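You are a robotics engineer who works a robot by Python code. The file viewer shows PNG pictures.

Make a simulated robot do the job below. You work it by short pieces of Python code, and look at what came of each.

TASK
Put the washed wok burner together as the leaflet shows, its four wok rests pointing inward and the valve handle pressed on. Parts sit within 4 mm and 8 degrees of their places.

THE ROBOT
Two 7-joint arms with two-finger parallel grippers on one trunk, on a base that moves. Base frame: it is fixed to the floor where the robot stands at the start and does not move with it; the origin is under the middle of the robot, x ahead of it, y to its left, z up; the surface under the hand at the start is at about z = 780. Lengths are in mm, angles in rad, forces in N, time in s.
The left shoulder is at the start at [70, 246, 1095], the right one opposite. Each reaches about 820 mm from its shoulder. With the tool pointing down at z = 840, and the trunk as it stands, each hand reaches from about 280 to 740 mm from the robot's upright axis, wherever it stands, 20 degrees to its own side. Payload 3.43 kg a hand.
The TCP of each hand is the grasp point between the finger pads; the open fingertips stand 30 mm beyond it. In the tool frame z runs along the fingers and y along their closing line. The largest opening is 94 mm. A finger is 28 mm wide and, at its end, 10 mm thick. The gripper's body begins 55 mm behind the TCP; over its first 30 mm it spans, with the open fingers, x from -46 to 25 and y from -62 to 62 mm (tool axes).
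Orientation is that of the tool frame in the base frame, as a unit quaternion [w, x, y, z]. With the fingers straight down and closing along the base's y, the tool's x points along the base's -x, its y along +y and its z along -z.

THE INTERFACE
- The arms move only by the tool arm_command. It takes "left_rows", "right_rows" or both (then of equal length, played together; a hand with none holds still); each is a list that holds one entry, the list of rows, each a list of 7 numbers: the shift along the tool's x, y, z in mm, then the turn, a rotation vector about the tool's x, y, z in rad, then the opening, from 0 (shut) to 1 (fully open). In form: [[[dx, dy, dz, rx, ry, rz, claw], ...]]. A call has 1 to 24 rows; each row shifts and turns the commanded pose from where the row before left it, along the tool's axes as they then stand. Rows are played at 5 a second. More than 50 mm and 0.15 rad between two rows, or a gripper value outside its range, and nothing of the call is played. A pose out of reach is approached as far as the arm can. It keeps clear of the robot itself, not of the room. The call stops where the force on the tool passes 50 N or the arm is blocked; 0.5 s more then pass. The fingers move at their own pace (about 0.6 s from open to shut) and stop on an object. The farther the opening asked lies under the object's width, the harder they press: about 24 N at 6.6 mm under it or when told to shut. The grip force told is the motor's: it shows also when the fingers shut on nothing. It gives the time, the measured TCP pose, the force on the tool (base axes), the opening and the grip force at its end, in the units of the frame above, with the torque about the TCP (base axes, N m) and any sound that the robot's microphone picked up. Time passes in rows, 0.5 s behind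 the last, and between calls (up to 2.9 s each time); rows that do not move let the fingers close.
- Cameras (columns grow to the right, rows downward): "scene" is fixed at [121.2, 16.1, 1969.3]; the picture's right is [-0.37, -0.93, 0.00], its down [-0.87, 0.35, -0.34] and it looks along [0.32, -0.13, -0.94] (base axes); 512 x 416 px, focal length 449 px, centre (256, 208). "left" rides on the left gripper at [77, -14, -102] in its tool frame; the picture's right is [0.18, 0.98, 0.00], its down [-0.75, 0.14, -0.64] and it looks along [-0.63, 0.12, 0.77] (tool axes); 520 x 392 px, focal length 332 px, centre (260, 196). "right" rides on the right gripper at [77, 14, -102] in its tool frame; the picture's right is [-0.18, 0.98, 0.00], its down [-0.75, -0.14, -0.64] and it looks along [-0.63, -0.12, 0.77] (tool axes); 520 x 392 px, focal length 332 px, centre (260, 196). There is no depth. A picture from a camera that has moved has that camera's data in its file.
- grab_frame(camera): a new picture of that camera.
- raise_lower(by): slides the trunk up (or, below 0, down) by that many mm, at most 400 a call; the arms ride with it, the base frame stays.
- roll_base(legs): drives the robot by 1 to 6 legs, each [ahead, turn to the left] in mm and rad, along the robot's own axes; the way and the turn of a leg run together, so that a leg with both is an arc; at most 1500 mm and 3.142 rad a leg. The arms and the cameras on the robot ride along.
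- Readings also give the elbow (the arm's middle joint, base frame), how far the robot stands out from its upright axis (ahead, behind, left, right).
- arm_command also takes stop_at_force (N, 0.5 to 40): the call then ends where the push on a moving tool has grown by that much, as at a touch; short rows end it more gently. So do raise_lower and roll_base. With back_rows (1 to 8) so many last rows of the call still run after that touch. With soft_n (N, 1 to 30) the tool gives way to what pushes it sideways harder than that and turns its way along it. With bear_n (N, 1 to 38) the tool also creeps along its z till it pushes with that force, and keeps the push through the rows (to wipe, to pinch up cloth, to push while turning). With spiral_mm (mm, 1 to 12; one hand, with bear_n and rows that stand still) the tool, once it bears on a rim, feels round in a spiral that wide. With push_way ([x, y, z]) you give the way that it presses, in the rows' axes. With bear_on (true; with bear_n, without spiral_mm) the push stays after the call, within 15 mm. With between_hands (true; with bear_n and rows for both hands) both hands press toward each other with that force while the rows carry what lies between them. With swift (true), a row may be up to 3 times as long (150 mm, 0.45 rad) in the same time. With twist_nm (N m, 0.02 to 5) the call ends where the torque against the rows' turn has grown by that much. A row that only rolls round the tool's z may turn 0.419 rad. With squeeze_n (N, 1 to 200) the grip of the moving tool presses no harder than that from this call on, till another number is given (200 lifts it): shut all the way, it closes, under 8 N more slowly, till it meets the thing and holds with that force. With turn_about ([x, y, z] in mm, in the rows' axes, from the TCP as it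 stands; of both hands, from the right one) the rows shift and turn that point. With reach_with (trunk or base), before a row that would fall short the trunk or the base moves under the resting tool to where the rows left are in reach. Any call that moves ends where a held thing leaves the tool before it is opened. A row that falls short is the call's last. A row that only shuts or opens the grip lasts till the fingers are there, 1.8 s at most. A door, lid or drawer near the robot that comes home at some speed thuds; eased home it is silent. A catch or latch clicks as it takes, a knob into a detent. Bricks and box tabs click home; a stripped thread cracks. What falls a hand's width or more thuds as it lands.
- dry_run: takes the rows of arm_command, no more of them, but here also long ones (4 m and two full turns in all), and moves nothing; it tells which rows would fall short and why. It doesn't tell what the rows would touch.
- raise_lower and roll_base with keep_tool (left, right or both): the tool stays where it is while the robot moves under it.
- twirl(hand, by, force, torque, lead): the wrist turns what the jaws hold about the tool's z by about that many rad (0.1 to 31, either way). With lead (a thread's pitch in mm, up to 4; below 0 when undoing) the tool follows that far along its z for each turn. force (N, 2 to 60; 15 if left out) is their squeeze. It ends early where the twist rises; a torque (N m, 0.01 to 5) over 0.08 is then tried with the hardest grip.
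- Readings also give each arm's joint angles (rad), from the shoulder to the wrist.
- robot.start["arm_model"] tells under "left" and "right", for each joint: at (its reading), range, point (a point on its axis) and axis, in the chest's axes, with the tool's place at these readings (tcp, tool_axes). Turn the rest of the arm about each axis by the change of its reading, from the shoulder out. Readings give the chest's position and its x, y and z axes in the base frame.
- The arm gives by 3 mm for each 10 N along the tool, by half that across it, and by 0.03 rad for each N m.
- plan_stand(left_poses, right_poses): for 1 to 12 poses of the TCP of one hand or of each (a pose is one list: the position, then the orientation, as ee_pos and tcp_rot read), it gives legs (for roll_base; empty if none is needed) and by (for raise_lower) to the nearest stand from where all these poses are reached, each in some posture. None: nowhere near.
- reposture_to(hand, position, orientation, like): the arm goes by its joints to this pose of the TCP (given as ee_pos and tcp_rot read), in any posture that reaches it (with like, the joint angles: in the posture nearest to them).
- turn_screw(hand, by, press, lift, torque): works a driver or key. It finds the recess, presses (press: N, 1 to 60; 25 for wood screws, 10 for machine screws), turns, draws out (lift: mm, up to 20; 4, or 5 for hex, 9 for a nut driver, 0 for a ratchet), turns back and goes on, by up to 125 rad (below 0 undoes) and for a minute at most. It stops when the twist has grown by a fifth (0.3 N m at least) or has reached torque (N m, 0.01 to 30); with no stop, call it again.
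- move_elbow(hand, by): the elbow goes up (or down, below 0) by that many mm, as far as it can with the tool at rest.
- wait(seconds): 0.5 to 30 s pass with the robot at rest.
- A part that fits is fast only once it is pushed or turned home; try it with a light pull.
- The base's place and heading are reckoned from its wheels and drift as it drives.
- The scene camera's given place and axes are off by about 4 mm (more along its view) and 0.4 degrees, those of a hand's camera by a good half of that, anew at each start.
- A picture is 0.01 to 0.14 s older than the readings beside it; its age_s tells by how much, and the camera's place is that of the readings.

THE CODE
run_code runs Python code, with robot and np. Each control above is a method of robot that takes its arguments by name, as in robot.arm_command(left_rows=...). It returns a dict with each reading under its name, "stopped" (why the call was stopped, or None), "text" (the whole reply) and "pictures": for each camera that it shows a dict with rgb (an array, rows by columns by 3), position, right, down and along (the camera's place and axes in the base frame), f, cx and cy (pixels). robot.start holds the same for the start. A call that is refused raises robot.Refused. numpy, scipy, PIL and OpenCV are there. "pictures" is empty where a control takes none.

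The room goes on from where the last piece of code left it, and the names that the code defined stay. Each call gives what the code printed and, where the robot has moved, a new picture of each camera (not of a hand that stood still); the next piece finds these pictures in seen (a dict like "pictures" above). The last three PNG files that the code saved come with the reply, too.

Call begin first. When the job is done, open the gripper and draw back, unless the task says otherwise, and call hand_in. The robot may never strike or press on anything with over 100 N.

Request:
begin()

```text
The code runs in /workdir/runs/start0.
time_s: 0.0
left_ee_pos: [574.1, 69.4, 1079.9]
left_tcp_rot: [0.0, 0.0, 1.0, 0.0]
left_contact_force: [0.3, 0.4, 0.2]
left_torque: [-0.02, 0.02, 0.0]
left_gripper_width: 94.1
left_gripper_force: 0.1
left_joint angles: [2.459, -0.077, 0.466, 1.105, 0.267, -1.667, 0.96]
left_elbow: [274.7, 213.8, 1302.7]
right_ee_pos: [422.8, -410.3, 1118.6]
right_tcp_rot: [0.0, 0.0, 1.0, 0.0]
right_contact_force: [-0.4, -0.5, -0.4]
right_torque: [0.0, -0.02, -0.01]
right_gripper_width: 94.2
right_gripper_force: 0.1
right_joint angles: [2.96, -0.11, -0.56, 1.77, 0.641, -1.52, -0.154]
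right_elbow: [147.5, -231.6, 1374.1]
trunk travel left (down, up): [-675.0, 165.0]
robot x, y, heading: [-1.0, -0.2, -0.001]
stands out: [635.0, 272.0, 309.0, 472.0]
chest position: [0.1, -0.2, 1094.8]
chest axes: [[1.0, 0.0, -0.0001], [0.0, 1.0, 0.0001], [0.0001, -0.0001, 1.0]]
at 0 s; pictures: scene, right, left
```

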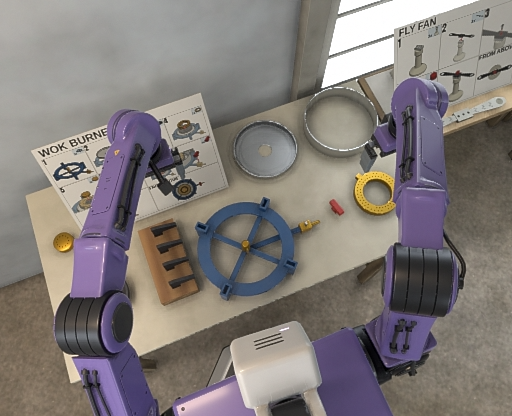

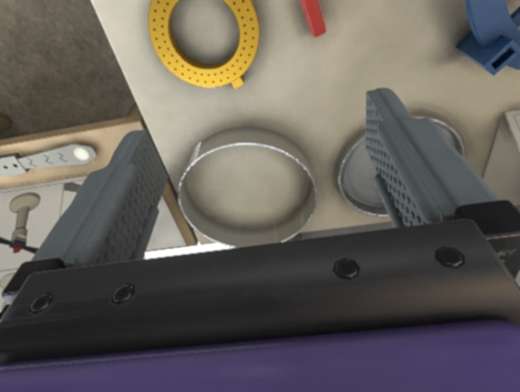

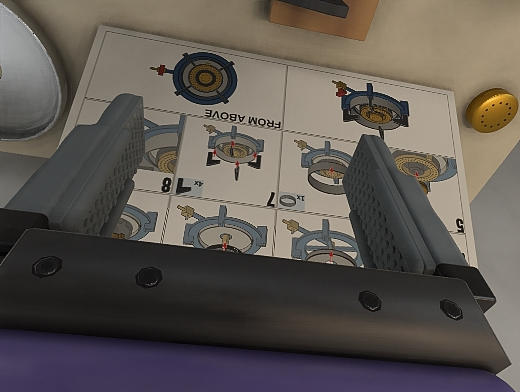

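```python
import numpy as np, cv2
from PIL import Image
from scipy.spatial.transform import Rotation as Rot
print(robot.start.keys())
for k,v in robot.start['pictures'].items():
    print(k,{a:(b if a!='rgb' else b.shape) for a,b in v.items()})
print(robot.start['arm_model'])
def save(img,name,scale=2,crop=None,rot=0):
    im=Image.fromarray(np.asarray(img).astype(np.uint8))
    if crop: im=im.crop(crop)
    im=im.resize((int(im.width*scale),int(im.height*scale)),Image.LANCZOS)
    if rot: im=im.rotate(rot,expand=True)
    im.save(name)
P=robot.start['pictures']
save(P['scene']['rgb'],'a.png',3,(0,60,450,380))
save(P['left']['rgb'],'b.png',2.5,None,180)
print([m for m in dir(robot) if not m.startswith('_')])
```

```text
dict_keys(['stopped', 'text', 'time_s', 'left_ee_pos', 'left_tcp_rot', 'left_contact_force', 'left_torque', 'left_gripper_width', 'left_gripper_force', 'left_joint angles', 'left_elbow', 'right_ee_pos', 'right_tcp_rot', 'right_contact_force', 'right_torque', 'right_gripper_width', 'right_gripper_force', 'right_joint angles', 'right_elbow', 'trunk travel left (down, up)', 'robot x, y, heading', 'stands out', 'chest position', 'chest axes', 'pictures', 'arm_model'])
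scene {'position': array([ 121.2,   16.1, 1969.3]), 'right': array([-0.3709, -0.9287,  0.    ]), 'down': array([-0.8719,  0.3483, -0.3442]), 'along': array([ 0.3196, -0.1277, -0.9389]), 'f': 448.9, 'cx': 256.0, 'cy': 208.0, 'age_s': 0.096, 'rgb': (416, 512, 3)}
right {'position': array([ 344.6, -395.7, 1218.7]), 'right': array([ 1.837e-01,  9.830e-01, -3.000e-04]), 'down': array([ 0.7524, -0.1404,  0.6436]), 'along': array([ 0.6326, -0.1185, -0.7653]), 'f': 332.4, 'cx': 260.0, 'cy': 196.0, 'age_s': 0.018, 'rgb': (392, 520, 3)}
left {'position': array([ 498.7,   56.1, 1181.6]), 'right': array([-1.818e-01,  9.834e-01, -6.000e-04]), 'down': array([0.7535, 0.1397, 0.6424]), 'along': array([ 0.6318,  0.1164, -0.7664]), 'f': 332.4, 'cx': 260.0, 'cy': 196.0, 'age_s': 0.029, 'rgb': (392, 520, 3)}
{'left': {'at': [2.45987, -0.07645, 0.46583, 1.10427, 0.26686, -1.66592, 0.95993], 'range': [[-1.15192, 2.96706], [-0.40143, 2.56563], [-2.56563, 2.56563], [0.03491, 2.51327], [-2.86234, 2.86234], [-2.86234, 2.86234], [-3.00197, 3.00197]], 'point': [[69.8, 177.2, 0.1], [69.8, 246.4, 0.1], [124.4, 239.8, 67.3], [271.7, 211.0, 206.8], [373.8, 168.5, 216.1], [574.6, 69.6, 175.6], [574.7, 69.6, 120.6]], 'axis': [[0.0, -1.0, 0.0001], [-0.7766, 0.0001, 0.63], [-0.6281, 0.0764, -0.7744], [0.3919, 0.8908, -0.2301], [-0.8829, 0.4344, 0.1781], [-0.7099, -0.4963, 0.4997], [-0.0008, 0.0003, 1.0]], 'slides': [False, False, False, False, False, False, False], 'tcp': [574.8, 69.6, -14.4], 'tool_axes': [[-1.0, 0.0004, -0.0008], [0.0004, 1.0, -0.0003], [0.0008, -0.0003, -1.0]]}, 'right': {'at': [2.96008, -0.10996, -0.55955, 1.76941, 0.64123, -1.52036, -0.15411], 'range': [[-1.15192, 2.96706], [-0.40143, 2.56563], [-2.56563, 2.56563], [0.03491, 2.51327], [-2.86234, 2.86234], [-2.86234, 2.86234], [-3.00197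, 3.00197]], 'point': [[69.8, -177.0, 0.1], [69.8, -246.2, 0.1], [85.4, -236.6, 85.0], [146.8, -230.0, 280.3], [241.7, -287.6, 277.5], [421.9, -410.2, 212.3], [422.0, -410.2, 157.3]], 'axis': [[0.0, -1.0, 0.0001], [0.9836, 0.0, -0.1804], [0.1793, 0.1098, 0.9776], [0.5054, 0.8423, -0.1873], [0.7921, -0.539, -0.2866], [-0.1319, -0.8559, -0.5], [0.0015, -0.0004, -1.0]], 'slides': [False, False, False, False, False, False, False], 'tcp': [422.2, -410.3, 22.3], 'tool_axes': [[-1.0, -0.0004, -0.0015], [-0.0004, 1.0, -0.0004], [0.0015, -0.0004, -1.0]]}}
['Refused', 'start']
at 0 s; pictures: a.png, b.png
```

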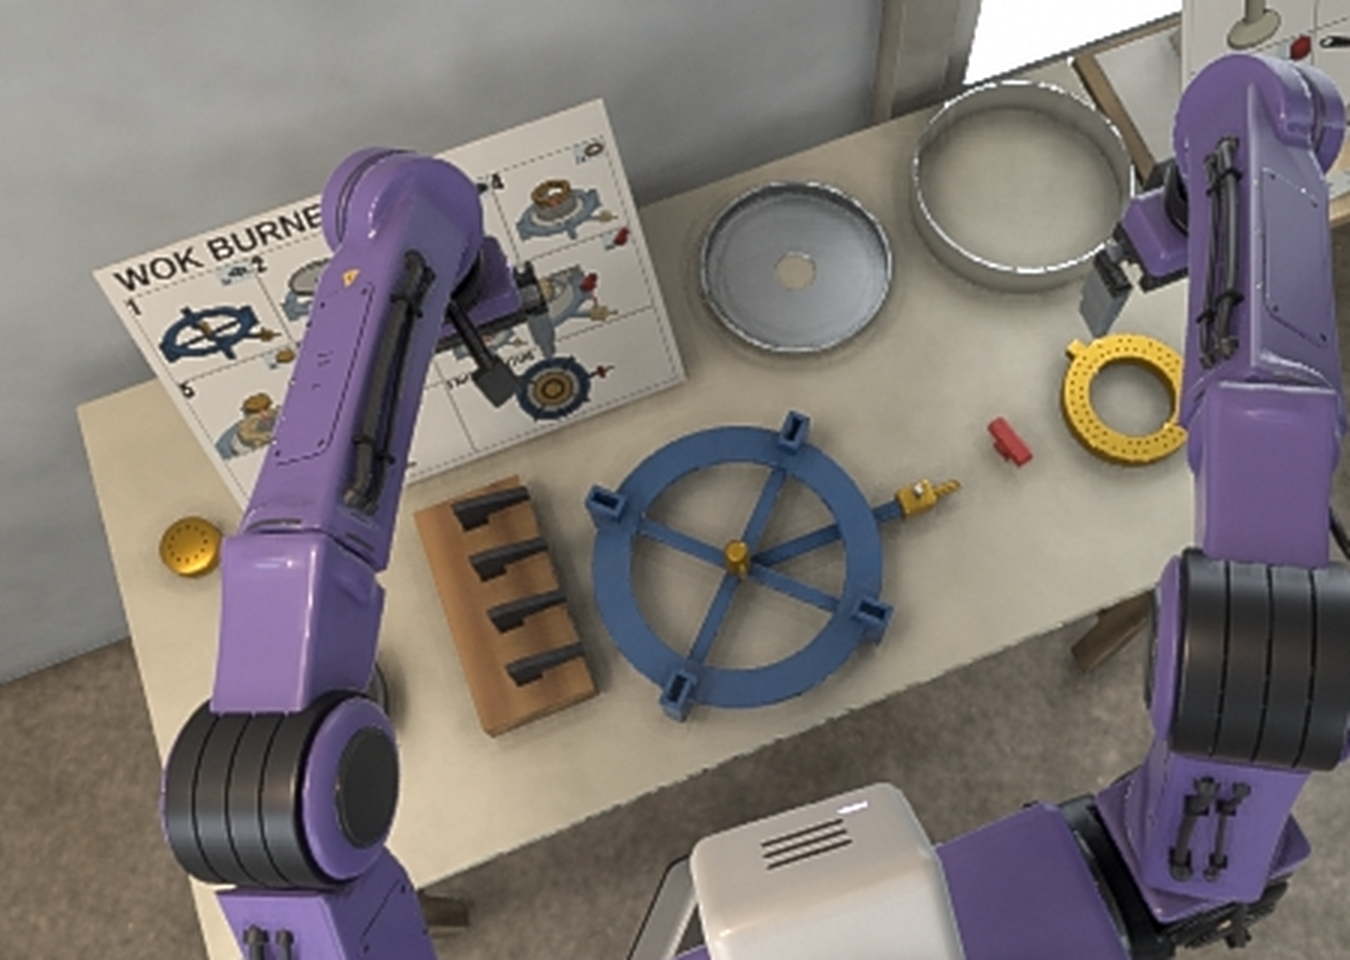

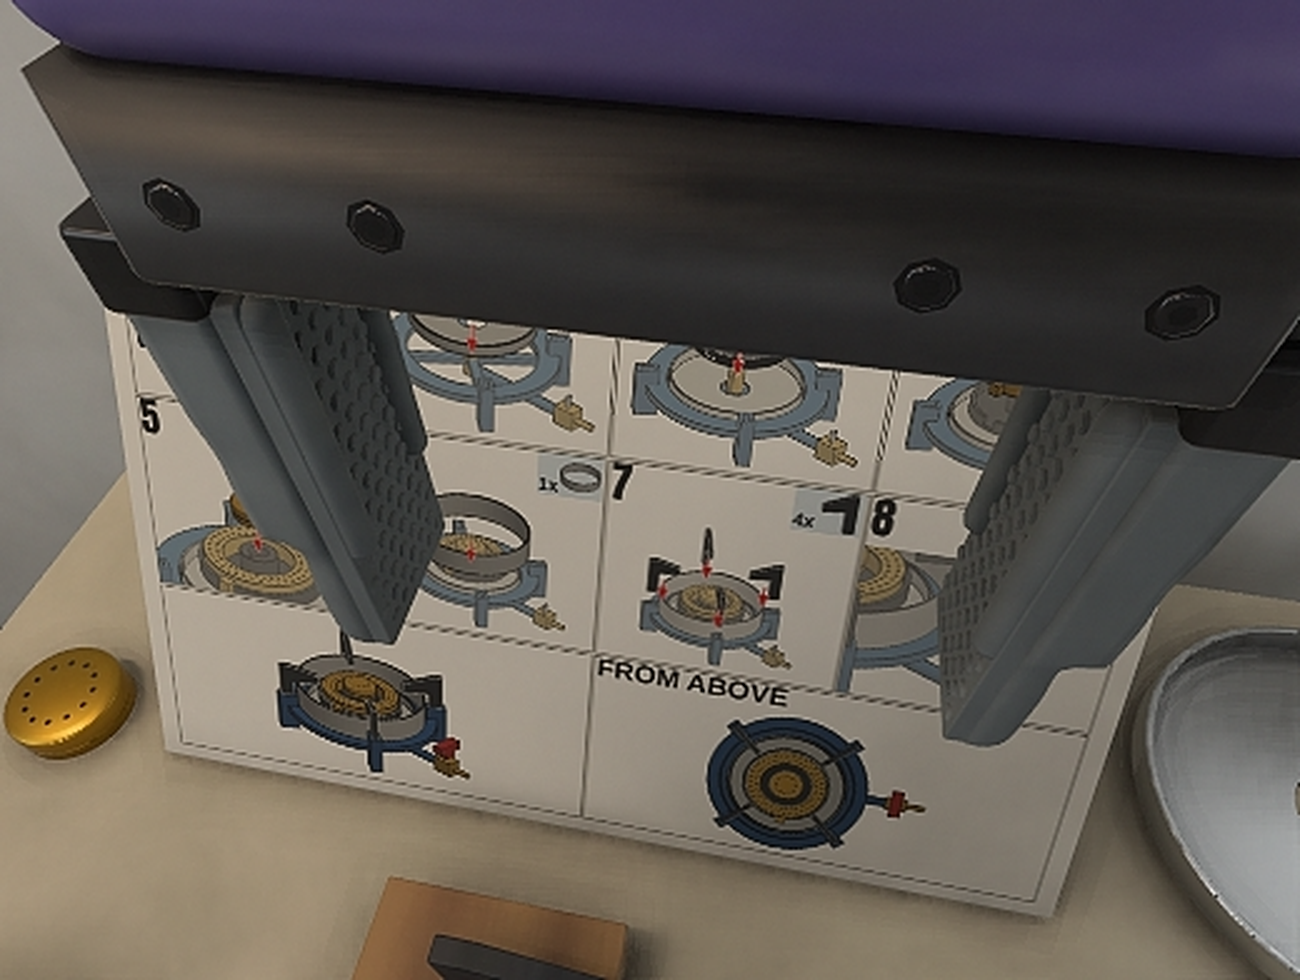

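```python
S=dict(robot.start)
def upd(r):
    for k,v in r.items():
        if k!='pictures': S[k]=v
    return r
def ray(c,u,v):
    d=np.array(c['along'])+(u-c['cx'])/c['f']*np.array(c['right'])+(v-c['cy'])/c['f']*np.array(c['down'])
    return np.array(c['position'],float),d/np.linalg.norm(d)
def bp(c,u,v,z):
    o,d=ray(c,u,v); return o+d*(z-o[2])/d[2]
def proj(c,p):
    p=np.asarray(p,float)-np.array(c['position'])
    z=p@np.array(c['along'])
    return np.stack([c['cx']+c['f']*(p@np.array(c['right']))/z, c['cy']+c['f']*(p@np.array(c['down']))/z],-1)
def tri(obs):
    A=np.zeros((3,3));b=np.zeros(3)
    for c,u,v in obs:
        o,d=ray(c,u,v);M=np.eye(3)-np.outer(d,d);A+=M;b+=M@o
    p=np.linalg.solve(A,b)
    return p,[np.round(proj(c,p)-[u,v],1) for c,u,v in obs]
def q2R(q): return Rot.from_quat([q[1],q[2],q[3],q[0]]).as_matrix()
def R2q(R):
    q=Rot.from_matrix(R).as_quat(); return [q[3],q[0],q[1],q[2]]
def pose(h): return np.array(S[h+'_ee_pos'],float), q2R(S[h+'_tcp_rot'])
R0=np.diag([-1.,1,-1])
def Rz(a): return Rot.from_euler('z',a,degrees=True).as_matrix()
def Ry(a): return Rot.from_euler('y',a,degrees=True).as_matrix()
def Rx(a): return Rot.from_euler('x',a,degrees=True).as_matrix()
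def down(yaw=0,pitch=0): return Rz(yaw)@Ry(-pitch)@R0   # pitch>0: fingers lean forward
CL={'left':1.0,'right':1.0}
def mkrows(p0,Ra,p1,Rb,claw,step=40,rstep=0.12,n=None):
    rv=Rot.from_matrix(Ra.T@Rb).as_rotvec()
    if n is None: n=max(1,int(np.ceil(max(np.linalg.norm(p1-p0)/step,np.linalg.norm(rv)/rstep))))
    rows=[];R=Ra.copy();dR=Rot.from_rotvec(rv/n).as_matrix()
    for i in range(n):
        rows.append([float(x) for x in list(R.T@(p1-p0)/n)+list(rv/n)+[claw]]);R=R@dR
    return rows
def rep(h):
    p,R=pose(h)
    yaw=np.degrees(np.arctan2(-R[1,0],-R[0,0]))
    print(h,'p',p.round(1),'yaw %.1f'%yaw,'z',R[:,2].round(3),'F',S[h+'_contact_force'],'T',S[h+'_torque'],'w',S[h+'_gripper_width'],'gf',S[h+'_gripper_force'],'stop',S['stopped'])
def cmd(h,rows,**kw):
    r=upd(robot.arm_command(**{h+'_rows':[rows]},**kw)); CL[h]=rows[-1][6]
    return r
def goto(h,p,R=None,claw=None,step=40,rstep=0.12,quiet=False,**kw):
    p0,Ra=pose(h)
    if R is None: R=Ra
    if claw is None: claw=CL[h]
    rows=mkrows(p0,Ra,np.array(p,float),R,claw,step,rstep)
    for i in range(0,len(rows),24):
        r=cmd(h,rows[i:i+24],**kw)
        if r['stopped']: break
    if not quiet: rep(h)
    return r
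def dry(h,wps):
    p0,Ra=pose(h);rows=[]
    for p,R in wps:
        rows+=mkrows(p0,Ra,np.array(p,float),R,CL[h],100,0.4);p0,Ra=np.array(p,float),R
    r=robot.dry_run(**{h+'_rows':[rows]});print(r['text']);return r
def grab(c):
    r=robot.grab_frame(camera=c); return r['pictures'][c]
sc=P['scene']
for n,(u,v,z) in dict(lbr=(228,187,780),frame=(246,247,820),tray=(265,149,800),shield=(341,120,830),ring=(375,193,800),handle=(336,207,790),valve=(306,225,820),cap=(63,242,800),rest1=(163,229,840),rest4=(181,282,840),hid=(115,290,800),tfl=(26,196,780),tfr=(390,256,780)).items():
    print(n,bp(sc,u,v,z).round())
print(tri([(sc,228,187),(P['left'],99,25)]))
print(tri([(sc,63,242),(P['left'],493,108)]))
print(tri([(sc,172,219),(P['left'],269,21)]))
```

```text
lbr [615. -95. 780.]
frame [420. -75. 820.]
tray [ 680. -235.  800.]
shield [ 671. -470.  830.]
ring [ 437. -470.  800.]
handle [ 442. -353.  790.]
valve [ 417. -247.  820.]
cap [622. 377. 800.]
rest1 [542. 112. 840.]
rest4 [391. 112. 840.]
hid [444. 282. 800.]
tfl [803. 450. 780.]
tfr [ 262. -432.  780.]
(array([612.65195654, -94.61169996, 794.88117733]), [array([-0. , -1.1]), array([ 1.2, -3. ])])
(array([628.01904066, 381.81030326, 784.7604663 ]), [array([0. , 0.1]), array([-0. ,  0.2])])
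(array([582.23444446,  82.94941702, 781.06576169]), [array([ 0.6, -0.2]), array([1.5, 0.4])])
at 0 s; pictures: none, as the robot has not moved
```

```python
dry('left',[([450,120,1080],down(0,30))])
```

```text
every row is in reach
at 0 s; pictures: scene
```

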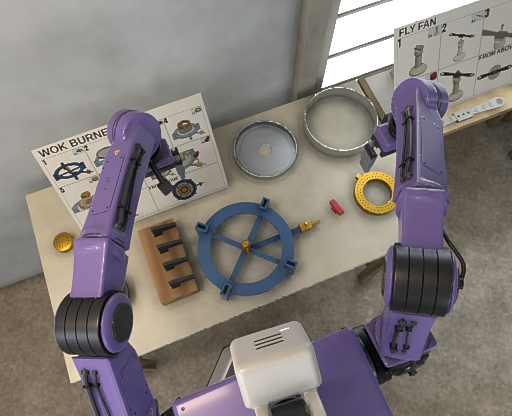

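```python
r=goto('left',[470,120,1080],down(0,28))
c=grab('left');L1=c
save(c['rgb'],'a.png',2.5,None,180)
```

```text
left p [ 472.4  121.3 1081.8] yaw 0.0 z [ 0.473 -0.002 -0.881] F [0.6, -0.5, 0.0] T [0.02, -0.04, 0.01] w 94.1 gf 0.0 stop None
at 2 s; pictures: scene, left, a.png
```

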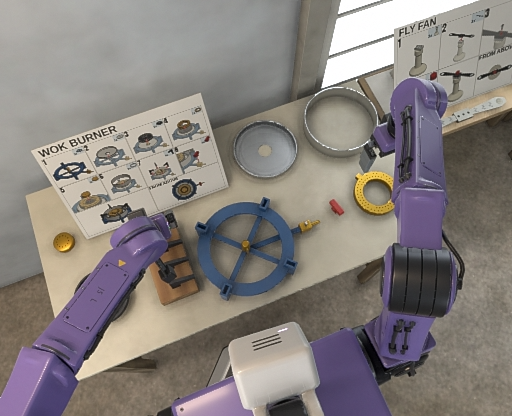

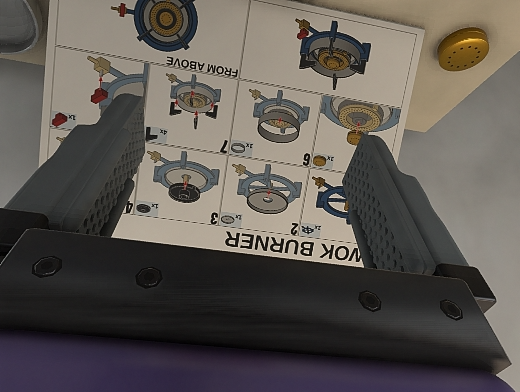

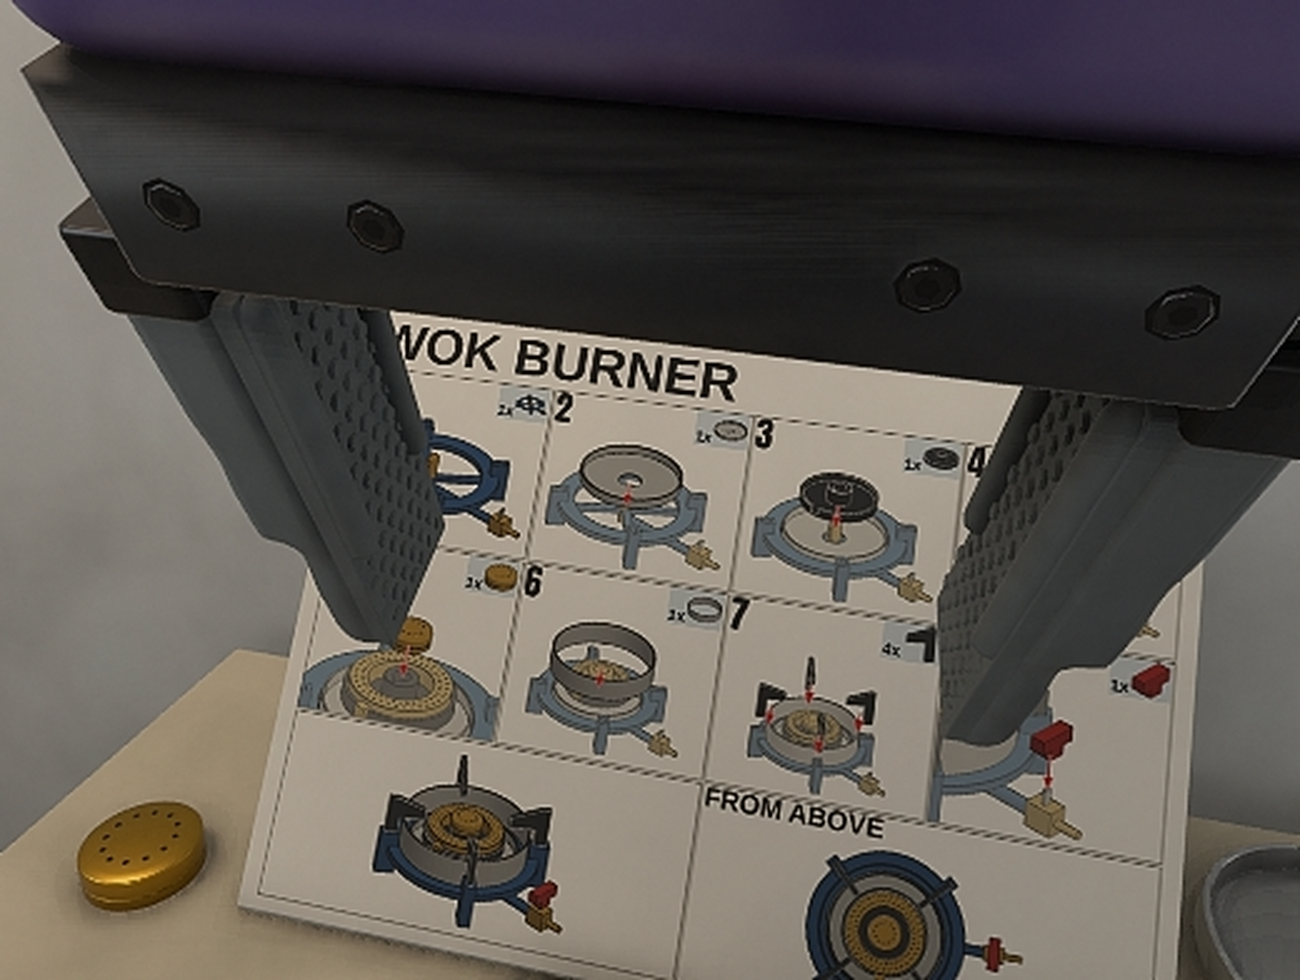

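```python
sc=seen['scene']
print(tri([(sc,87,238),(L1,424,29),(P['left'],454,92)]))
# 'WOK BURNER' end R, number 3, number 7
print(tri([(sc,108,130),(L1,226,236)]))
save(sc['rgb'],'a.png',5,(20,80,240,250))
```

```text
(array([615.43850083, 318.66808289, 786.22324672]), [array([-0.4, -0.2]), array([-0.2,  0.7]), array([-0.4, -1.6])])
(array([ 753.4686114 ,  132.68472318, 1031.40015015]), [array([ 3.9, -1. ]), array([7.3, 1.9])])
at 2 s; pictures: a.png
```

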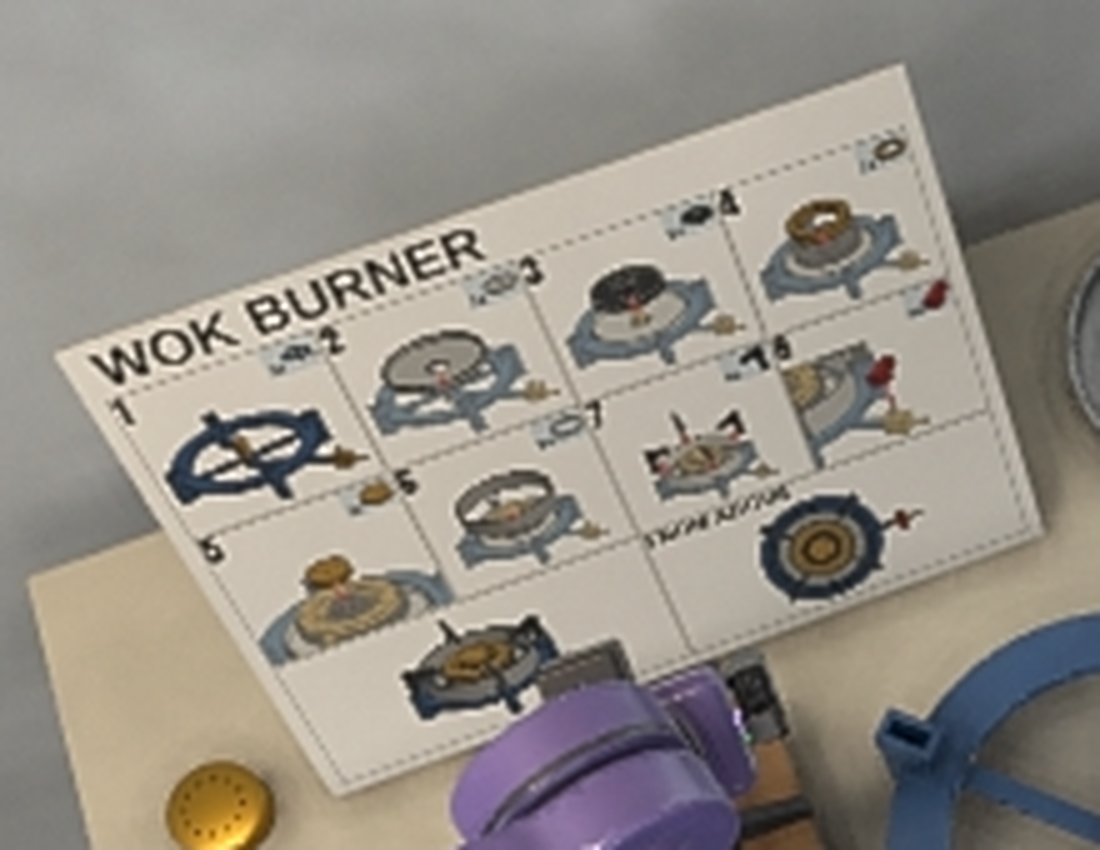

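```python
pts=[]
for o in [[(sc,117,131.6),(L1,225,233)],[(sc,139.4,162.6),(L1,224.4,146.8),(P['left'],520-622/2.5,392-482/2.5)],[(sc,20+532/5,80+272/5),(L1,520-764/2.5,392-434/2.5)],[(sc,20+407/5,80+483/5),(L1,520-532/2.5,392-582/2.5)],[(sc,87,238),(L1,424,29)],[(sc,228,187),(P['left'],99,25)]]:
    p,e=tri(o);print(p.round(1),e);pts.append(p)
pts=np.array(pts);LC=pts.mean(0);LN=np.linalg.svd(pts-LC)[2][2];LN*=np.sign(LN[2]);print(LC,LN)
def bpl(c,u,v):
    o,d=ray(c,u,v);return o+d*((LC-o)@LN)/(d@LN)
for n,(u,v) in dict(tl=(55,352),tr=(905,63),p3=(635,315),p4=(825,245),p8=(870,385),fa=(825,547),fin=(480,665),p5=(345,595),p7=(700,460),p6=(510,515)).items(): print(n,bpl(sc,20+u/5,80+v/5).round())
```

```text
[ 743.4  122.5 1029.5] [array([ 0.4, -0.1]), array([0.8, 0.2])]
[697.  105.1 940.2] [array([-0.1, -0.7]), array([-0.9,  0.2]), array([ 1.7, -2. ])]
[ 737.3  106.4 1015. ] [array([-0.1,  0. ]), array([-0.1, -0.1])]
[692.7 204.7 940.8] [array([0., 0.]), array([ 0.1, -0. ])]
[613.7 317.5 787.4] [array([-0. ,  0.1]), array([-0.2,  0.1])]
[612.7 -94.6 794.9] [array([-0. , -1.1]), array([ 1.2, -3. ])]
[682.79172082 126.91827238 917.951753  ] [-0.87652929  0.00757823  0.48128887]
tl [ 756.  318. 1049.]
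tr [ 755.  -95. 1054.]
p3 [717.  69. 981.]
p4 [718. -31. 984.]
p8 [676. -30. 907.]
fa [633.  22. 828.]
fin [635. 216. 830.]
p5 [670. 260. 893.]
p7 [672.  67. 899.]
p6 [676. 167. 904.]
at 2 s; pictures: none, as the robot has not moved
```

```python
CAM={}
for h in ('left','right'):
    c=P[h];p=np.array(robot.start[h+'_ee_pos']);R=q2R(robot.start[h+'_tcp_rot'])
    CAM[h]=dict(position=R.T@(c['position']-p),right=R.T@c['right'],down=R.T@c['down'],along=R.T@c['along'],f=c['f'],cx=c['cx'],cy=c['cy'])
    print(h,CAM[h])
def lookpose(h,t,dist,R,uv=(255,115)):
    o,d=ray(CAM[h],*uv)
    return np.array(t,float)-R@(o+d*dist)
def rect(c,y0,y1,s0,s1,ppm=4):
    ey=np.array([0,-1.,0]);ey-=LN*(ey@LN);ey/=np.linalg.norm(ey);es=np.cross(LN,ey);es*=np.sign(es[2])
    ys=np.arange(y0,y1,1/ppm);ss=np.arange(s1,s0,-1/ppm)
    G=LC+ys[None,:,None]*ey+ss[:,None,None]*es
    uv=proj(c,G).astype(np.float32)
    return cv2.remap(c['rgb'],uv[...,0],uv[...,1],cv2.INTER_CUBIC)
R=down(0,33)
LL=[]
for i,t in enumerate([(717,69,981),(718,-31,984),(676,-30,907)]):
    p=lookpose('left',t,210,R);print(p)
    goto('left',p,R);c=grab('left');LL.append(c)
    save(c['rgb'],'%s.png'%'abc'[i],4,(110,0,400,240),180)
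```

```text
left {'position': array([  75.4,  -13.3, -101.7]), 'right': array([1.818e-01, 9.834e-01, 6.000e-04]), 'down': array([-0.7535,  0.1397, -0.6424]), 'along': array([-0.6318,  0.1164,  0.7664]), 'f': 332.4, 'cx': 260.0, 'cy': 196.0}
right {'position': array([  78.2,   14.6, -100.1]), 'right': array([-1.837e-01,  9.830e-01,  3.000e-04]), 'down': array([-0.7524, -0.1404, -0.6436]), 'along': array([-0.6326, -0.1185,  0.7653]), 'f': 332.4, 'cx': 260.0, 'cy': 196.0}
[ 655.93533728   68.51677015 1044.57581474]
left p [ 653.6   67.9 1043.4] yaw 0.1 z [ 0.538  0.001 -0.843] F [0.3, -0.2, 0.1] T [0.02, 0.04, -0.02] w 94.1 gf 0.0 stop None
[ 656.93533728  -31.48322985 1047.57581474]
left p [ 655.7  -29.8 1049.4] yaw 0.1 z [ 0.548  0.001 -0.836] F [-0.4, 0.0, -0.4] T [0.01, 0.01, 0.01] w 94.1 gf 0.0 stop None
[614.93533728 -30.48322985 970.57581474]
left p [616.2 -33.3 970.7] yaw -0.5 z [ 0.543 -0.002 -0.84 ] F [-0.4, 0.0, -0.4] T [0.04, -0.03, 0.03] w 94.1 gf 0.0 stop None
at 6 s; pictures: scene, left, a.png, b.png, c.png
```

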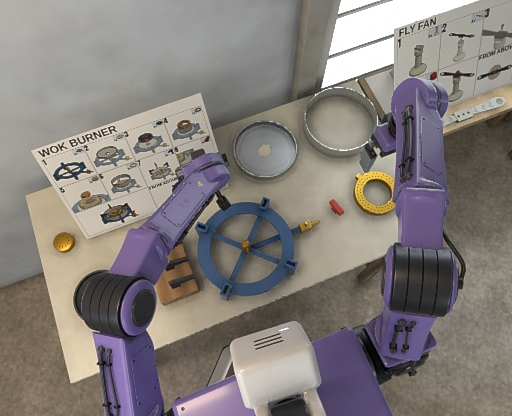

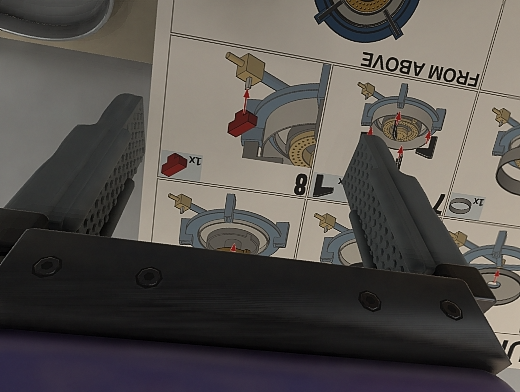

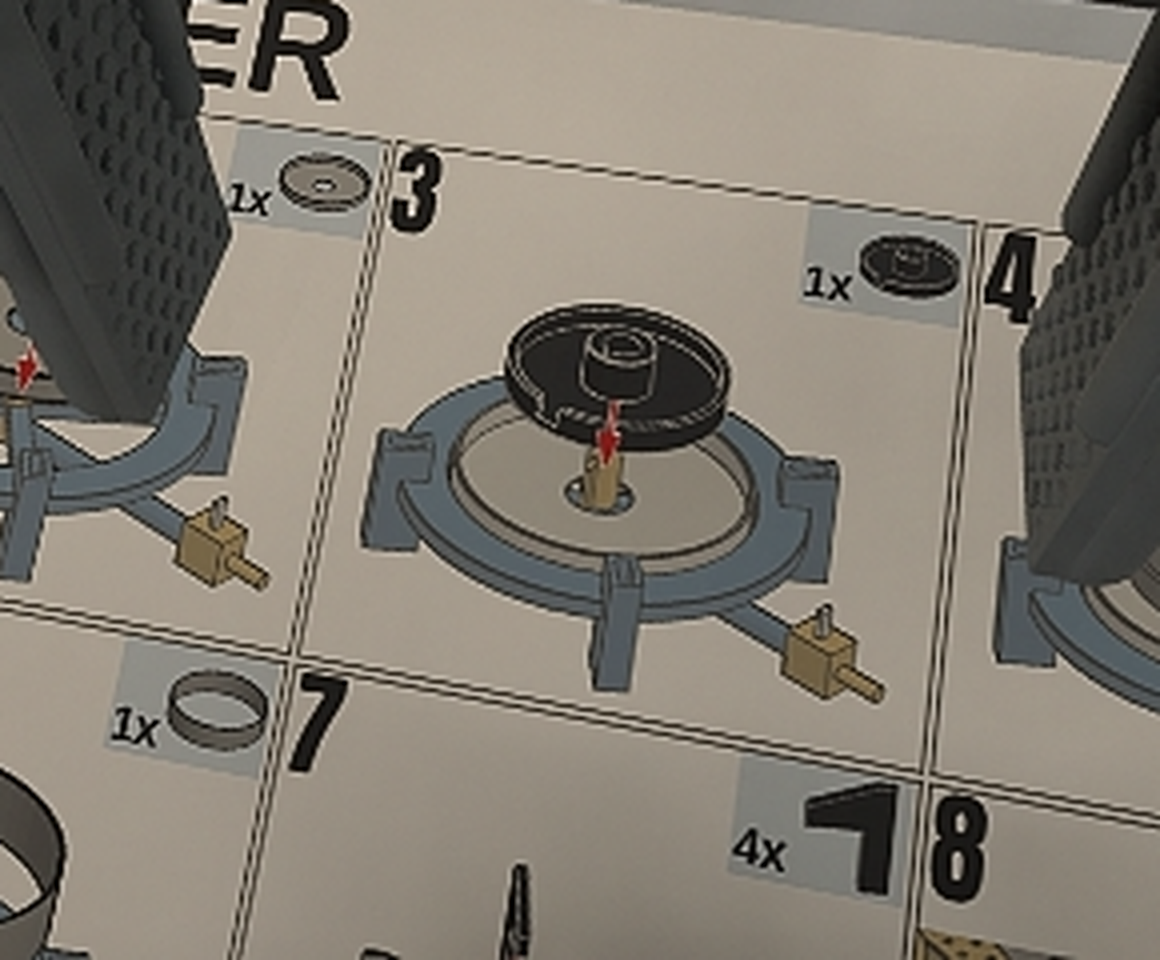

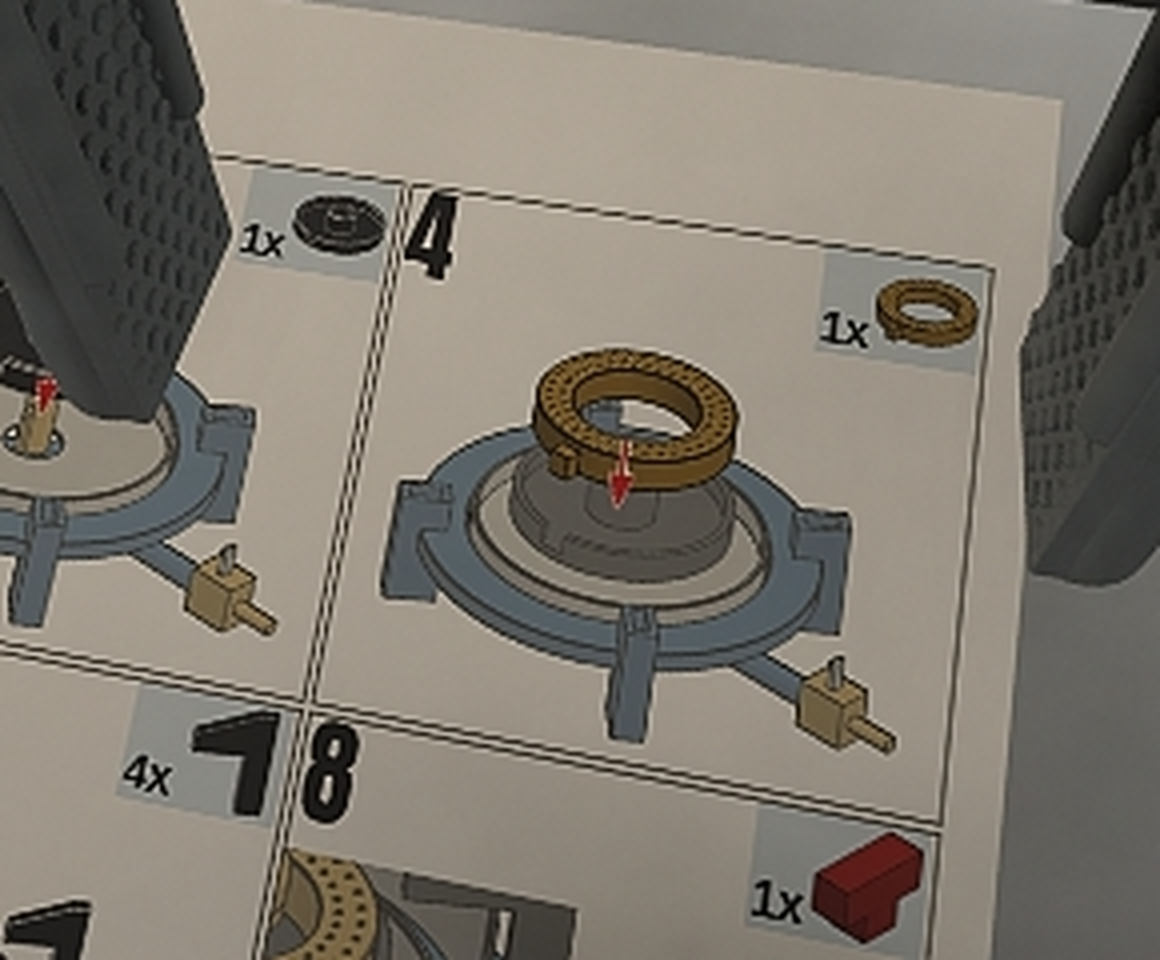

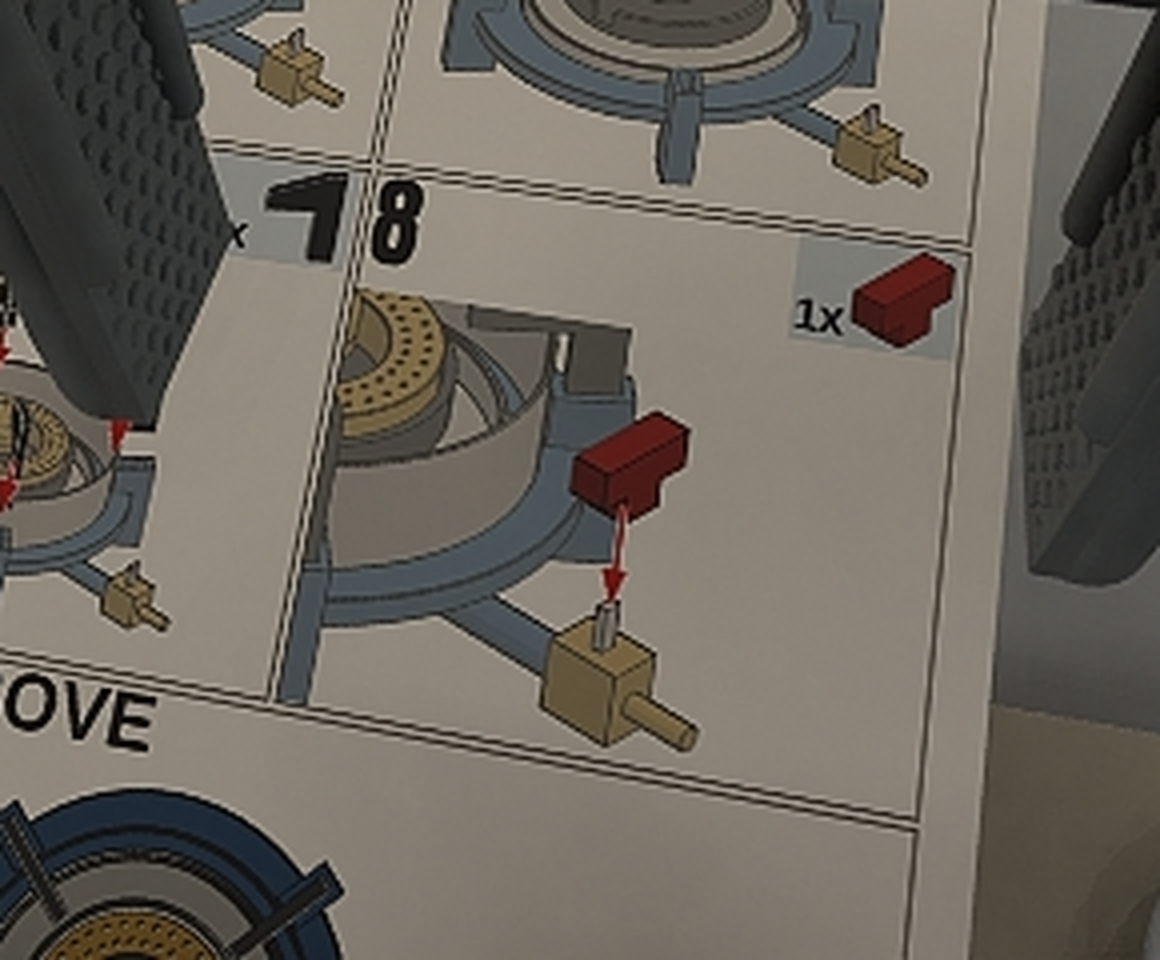

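```python
for i,(t,pt) in enumerate([((633,12,828),15),((672,67,899),30),((635,216,830),15)]):
    R=down(0,pt)
    p=lookpose('left',t,215,R);print(p)
    goto('left',p,R);c=grab('left');LL.append(c)
    save(c['rgb'],'%s.png'%'abc'[i],5,(130,20,380,210),180)
```

```text
[591.29428459  11.18859801 911.0973998 ]
left p [591.4  12.8 907.1] yaw 0.1 z [ 0.264  0.002 -0.965] F [0.1, -1.0, 0.1] T [0.0, 0.01, 0.02] w 94.1 gf 0.2 stop None
[610.20818271  66.18859801 968.47169113]
left p [610.5  64.3 969.5] yaw 0.1 z [ 0.495 -0.004 -0.869] F [0.1, 0.1, -0.1] T [0.0, 0.03, -0.01] w 94.1 gf 0.0 stop None
[593.29428459 215.18859801 913.0973998 ]
left p [592.4 217.4 911.2] yaw 0.1 z [ 0.264  0.004 -0.965] F [-0.2, -0.2, -0.6] T [0.02, 0.01, -0.03] w 94.1 gf 0.1 stop None
at 10 s; pictures: scene, left, a.png, b.png, c.png
```

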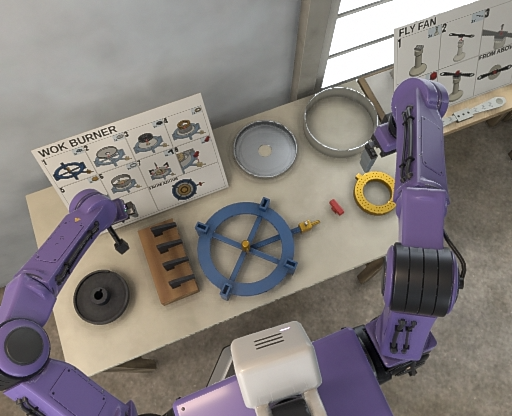

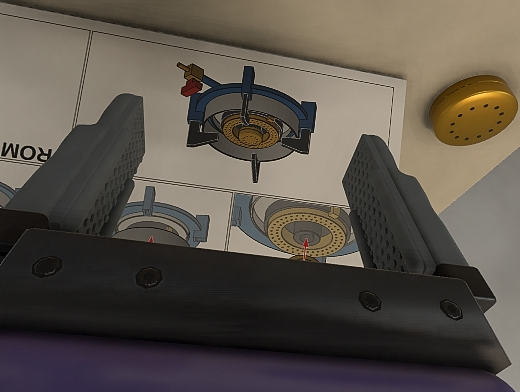

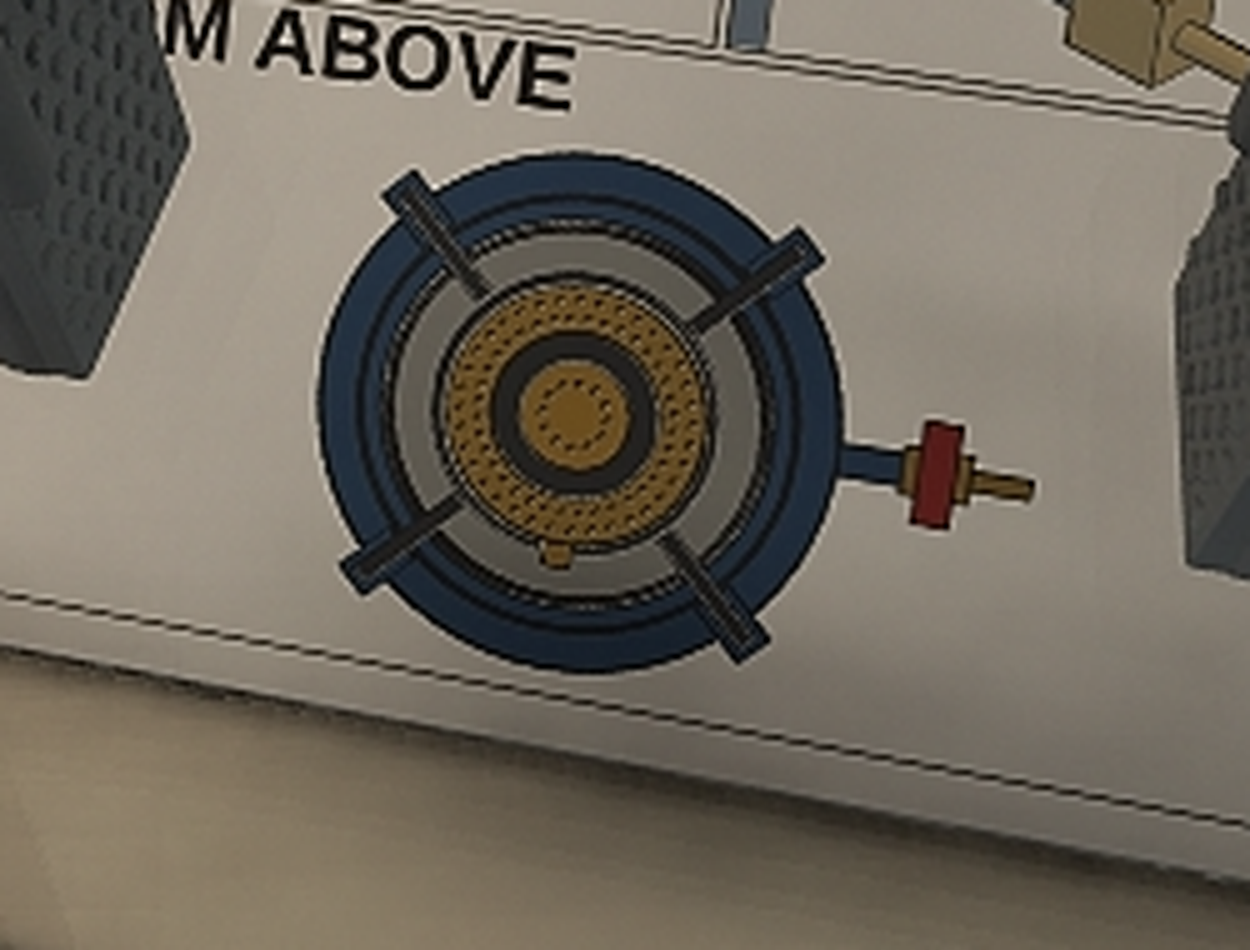

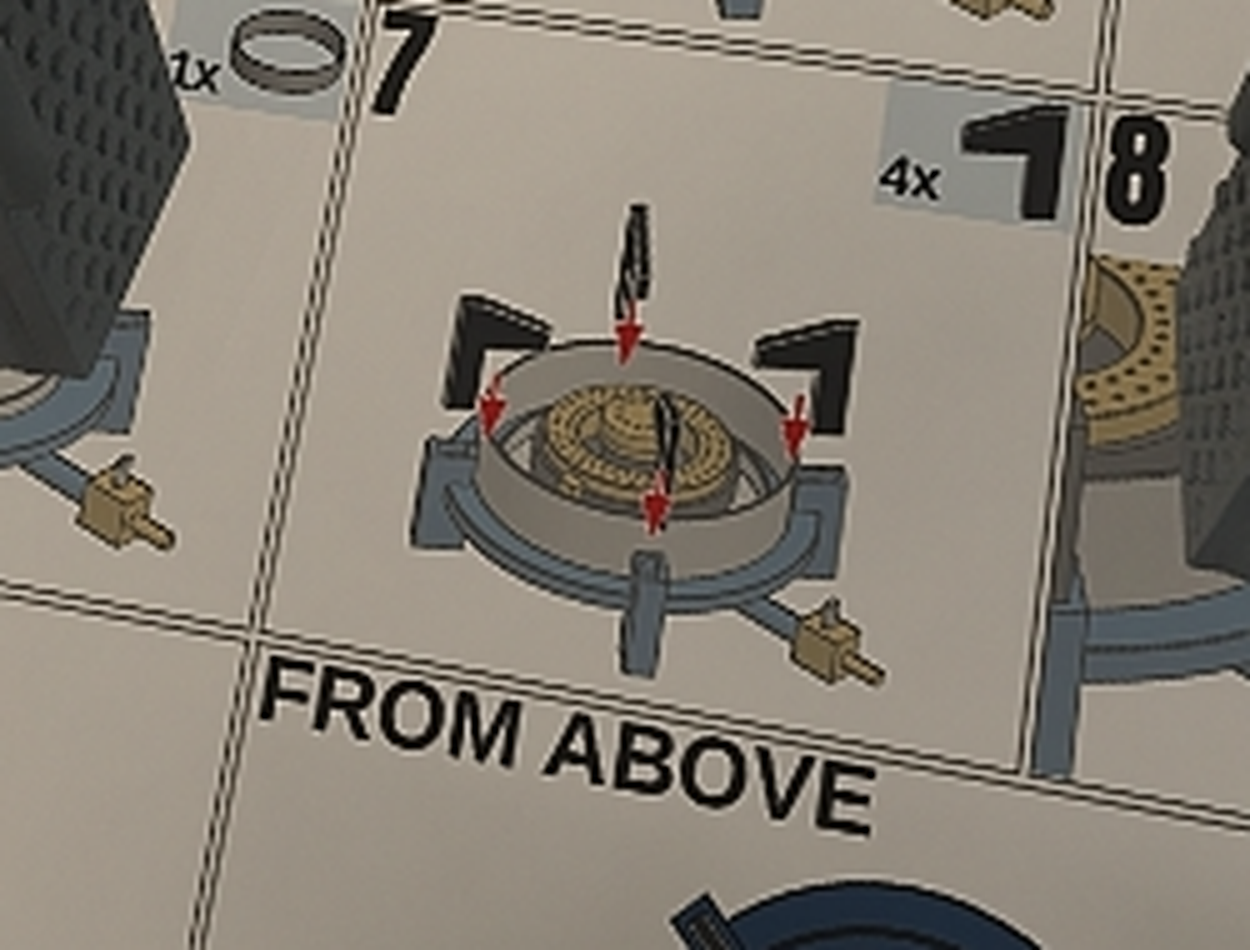

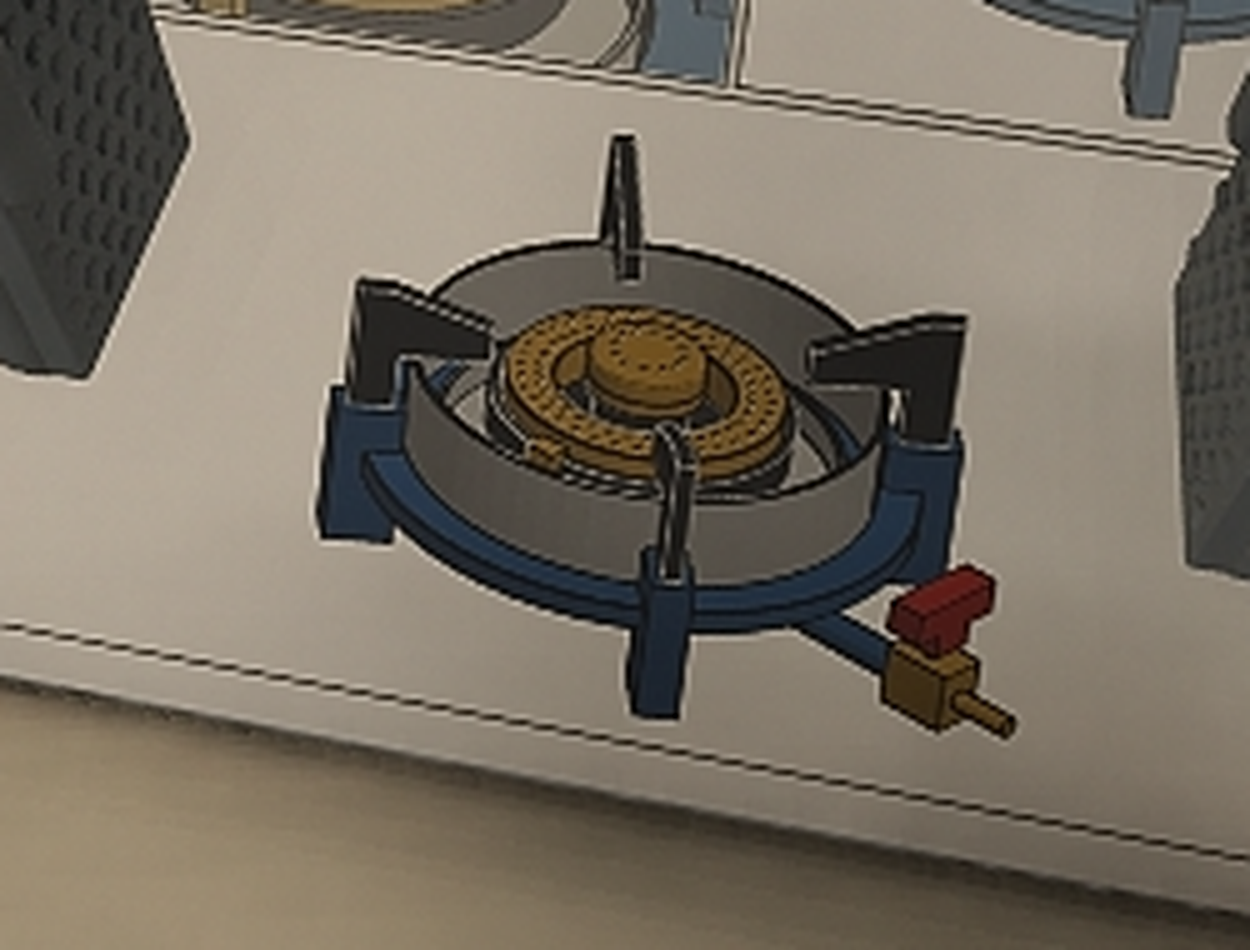

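```python
for i,(t,pt) in enumerate([((672,260,897),25),((676,167,904),30),((717,190,981),33)]):
    R=down(0,pt)
    p=lookpose('left',t,215,R);print(p)
    goto('left',p,R);c=grab('left');LL.append(c)
    save(c['rgb'],'%s.png'%'abc'[i],5,(130,20,380,210),180)
```

```text
[616.49817607 259.18859801 971.5928421 ]
left p [614.2 254.7 971.8] yaw 0.2 z [ 0.422 -0.002 -0.907] F [0.7, 0.2, 0.1] T [-0.02, 0.05, 0.02] w 94.1 gf 0.0 stop None
[614.20818271 166.18859801 973.47169113]
left p [613.9 165.1 973.6] yaw -0.0 z [ 0.499  0.002 -0.867] F [0.5, 0.0, 0.5] T [0.02, 0.03, -0.02] w 94.1 gf 0.1 stop None
[ 651.65699886  189.18859801 1047.14254874]
left p [ 655.9  193.3 1048.2] yaw -0.2 z [ 0.545 -0.003 -0.839] F [-0.8, -0.1, -0.1] T [-0.02, -0.01, 0.02] w 94.1 gf 0.0 stop None
at 13 s; pictures: scene, left, a.png, b.png, c.png
```

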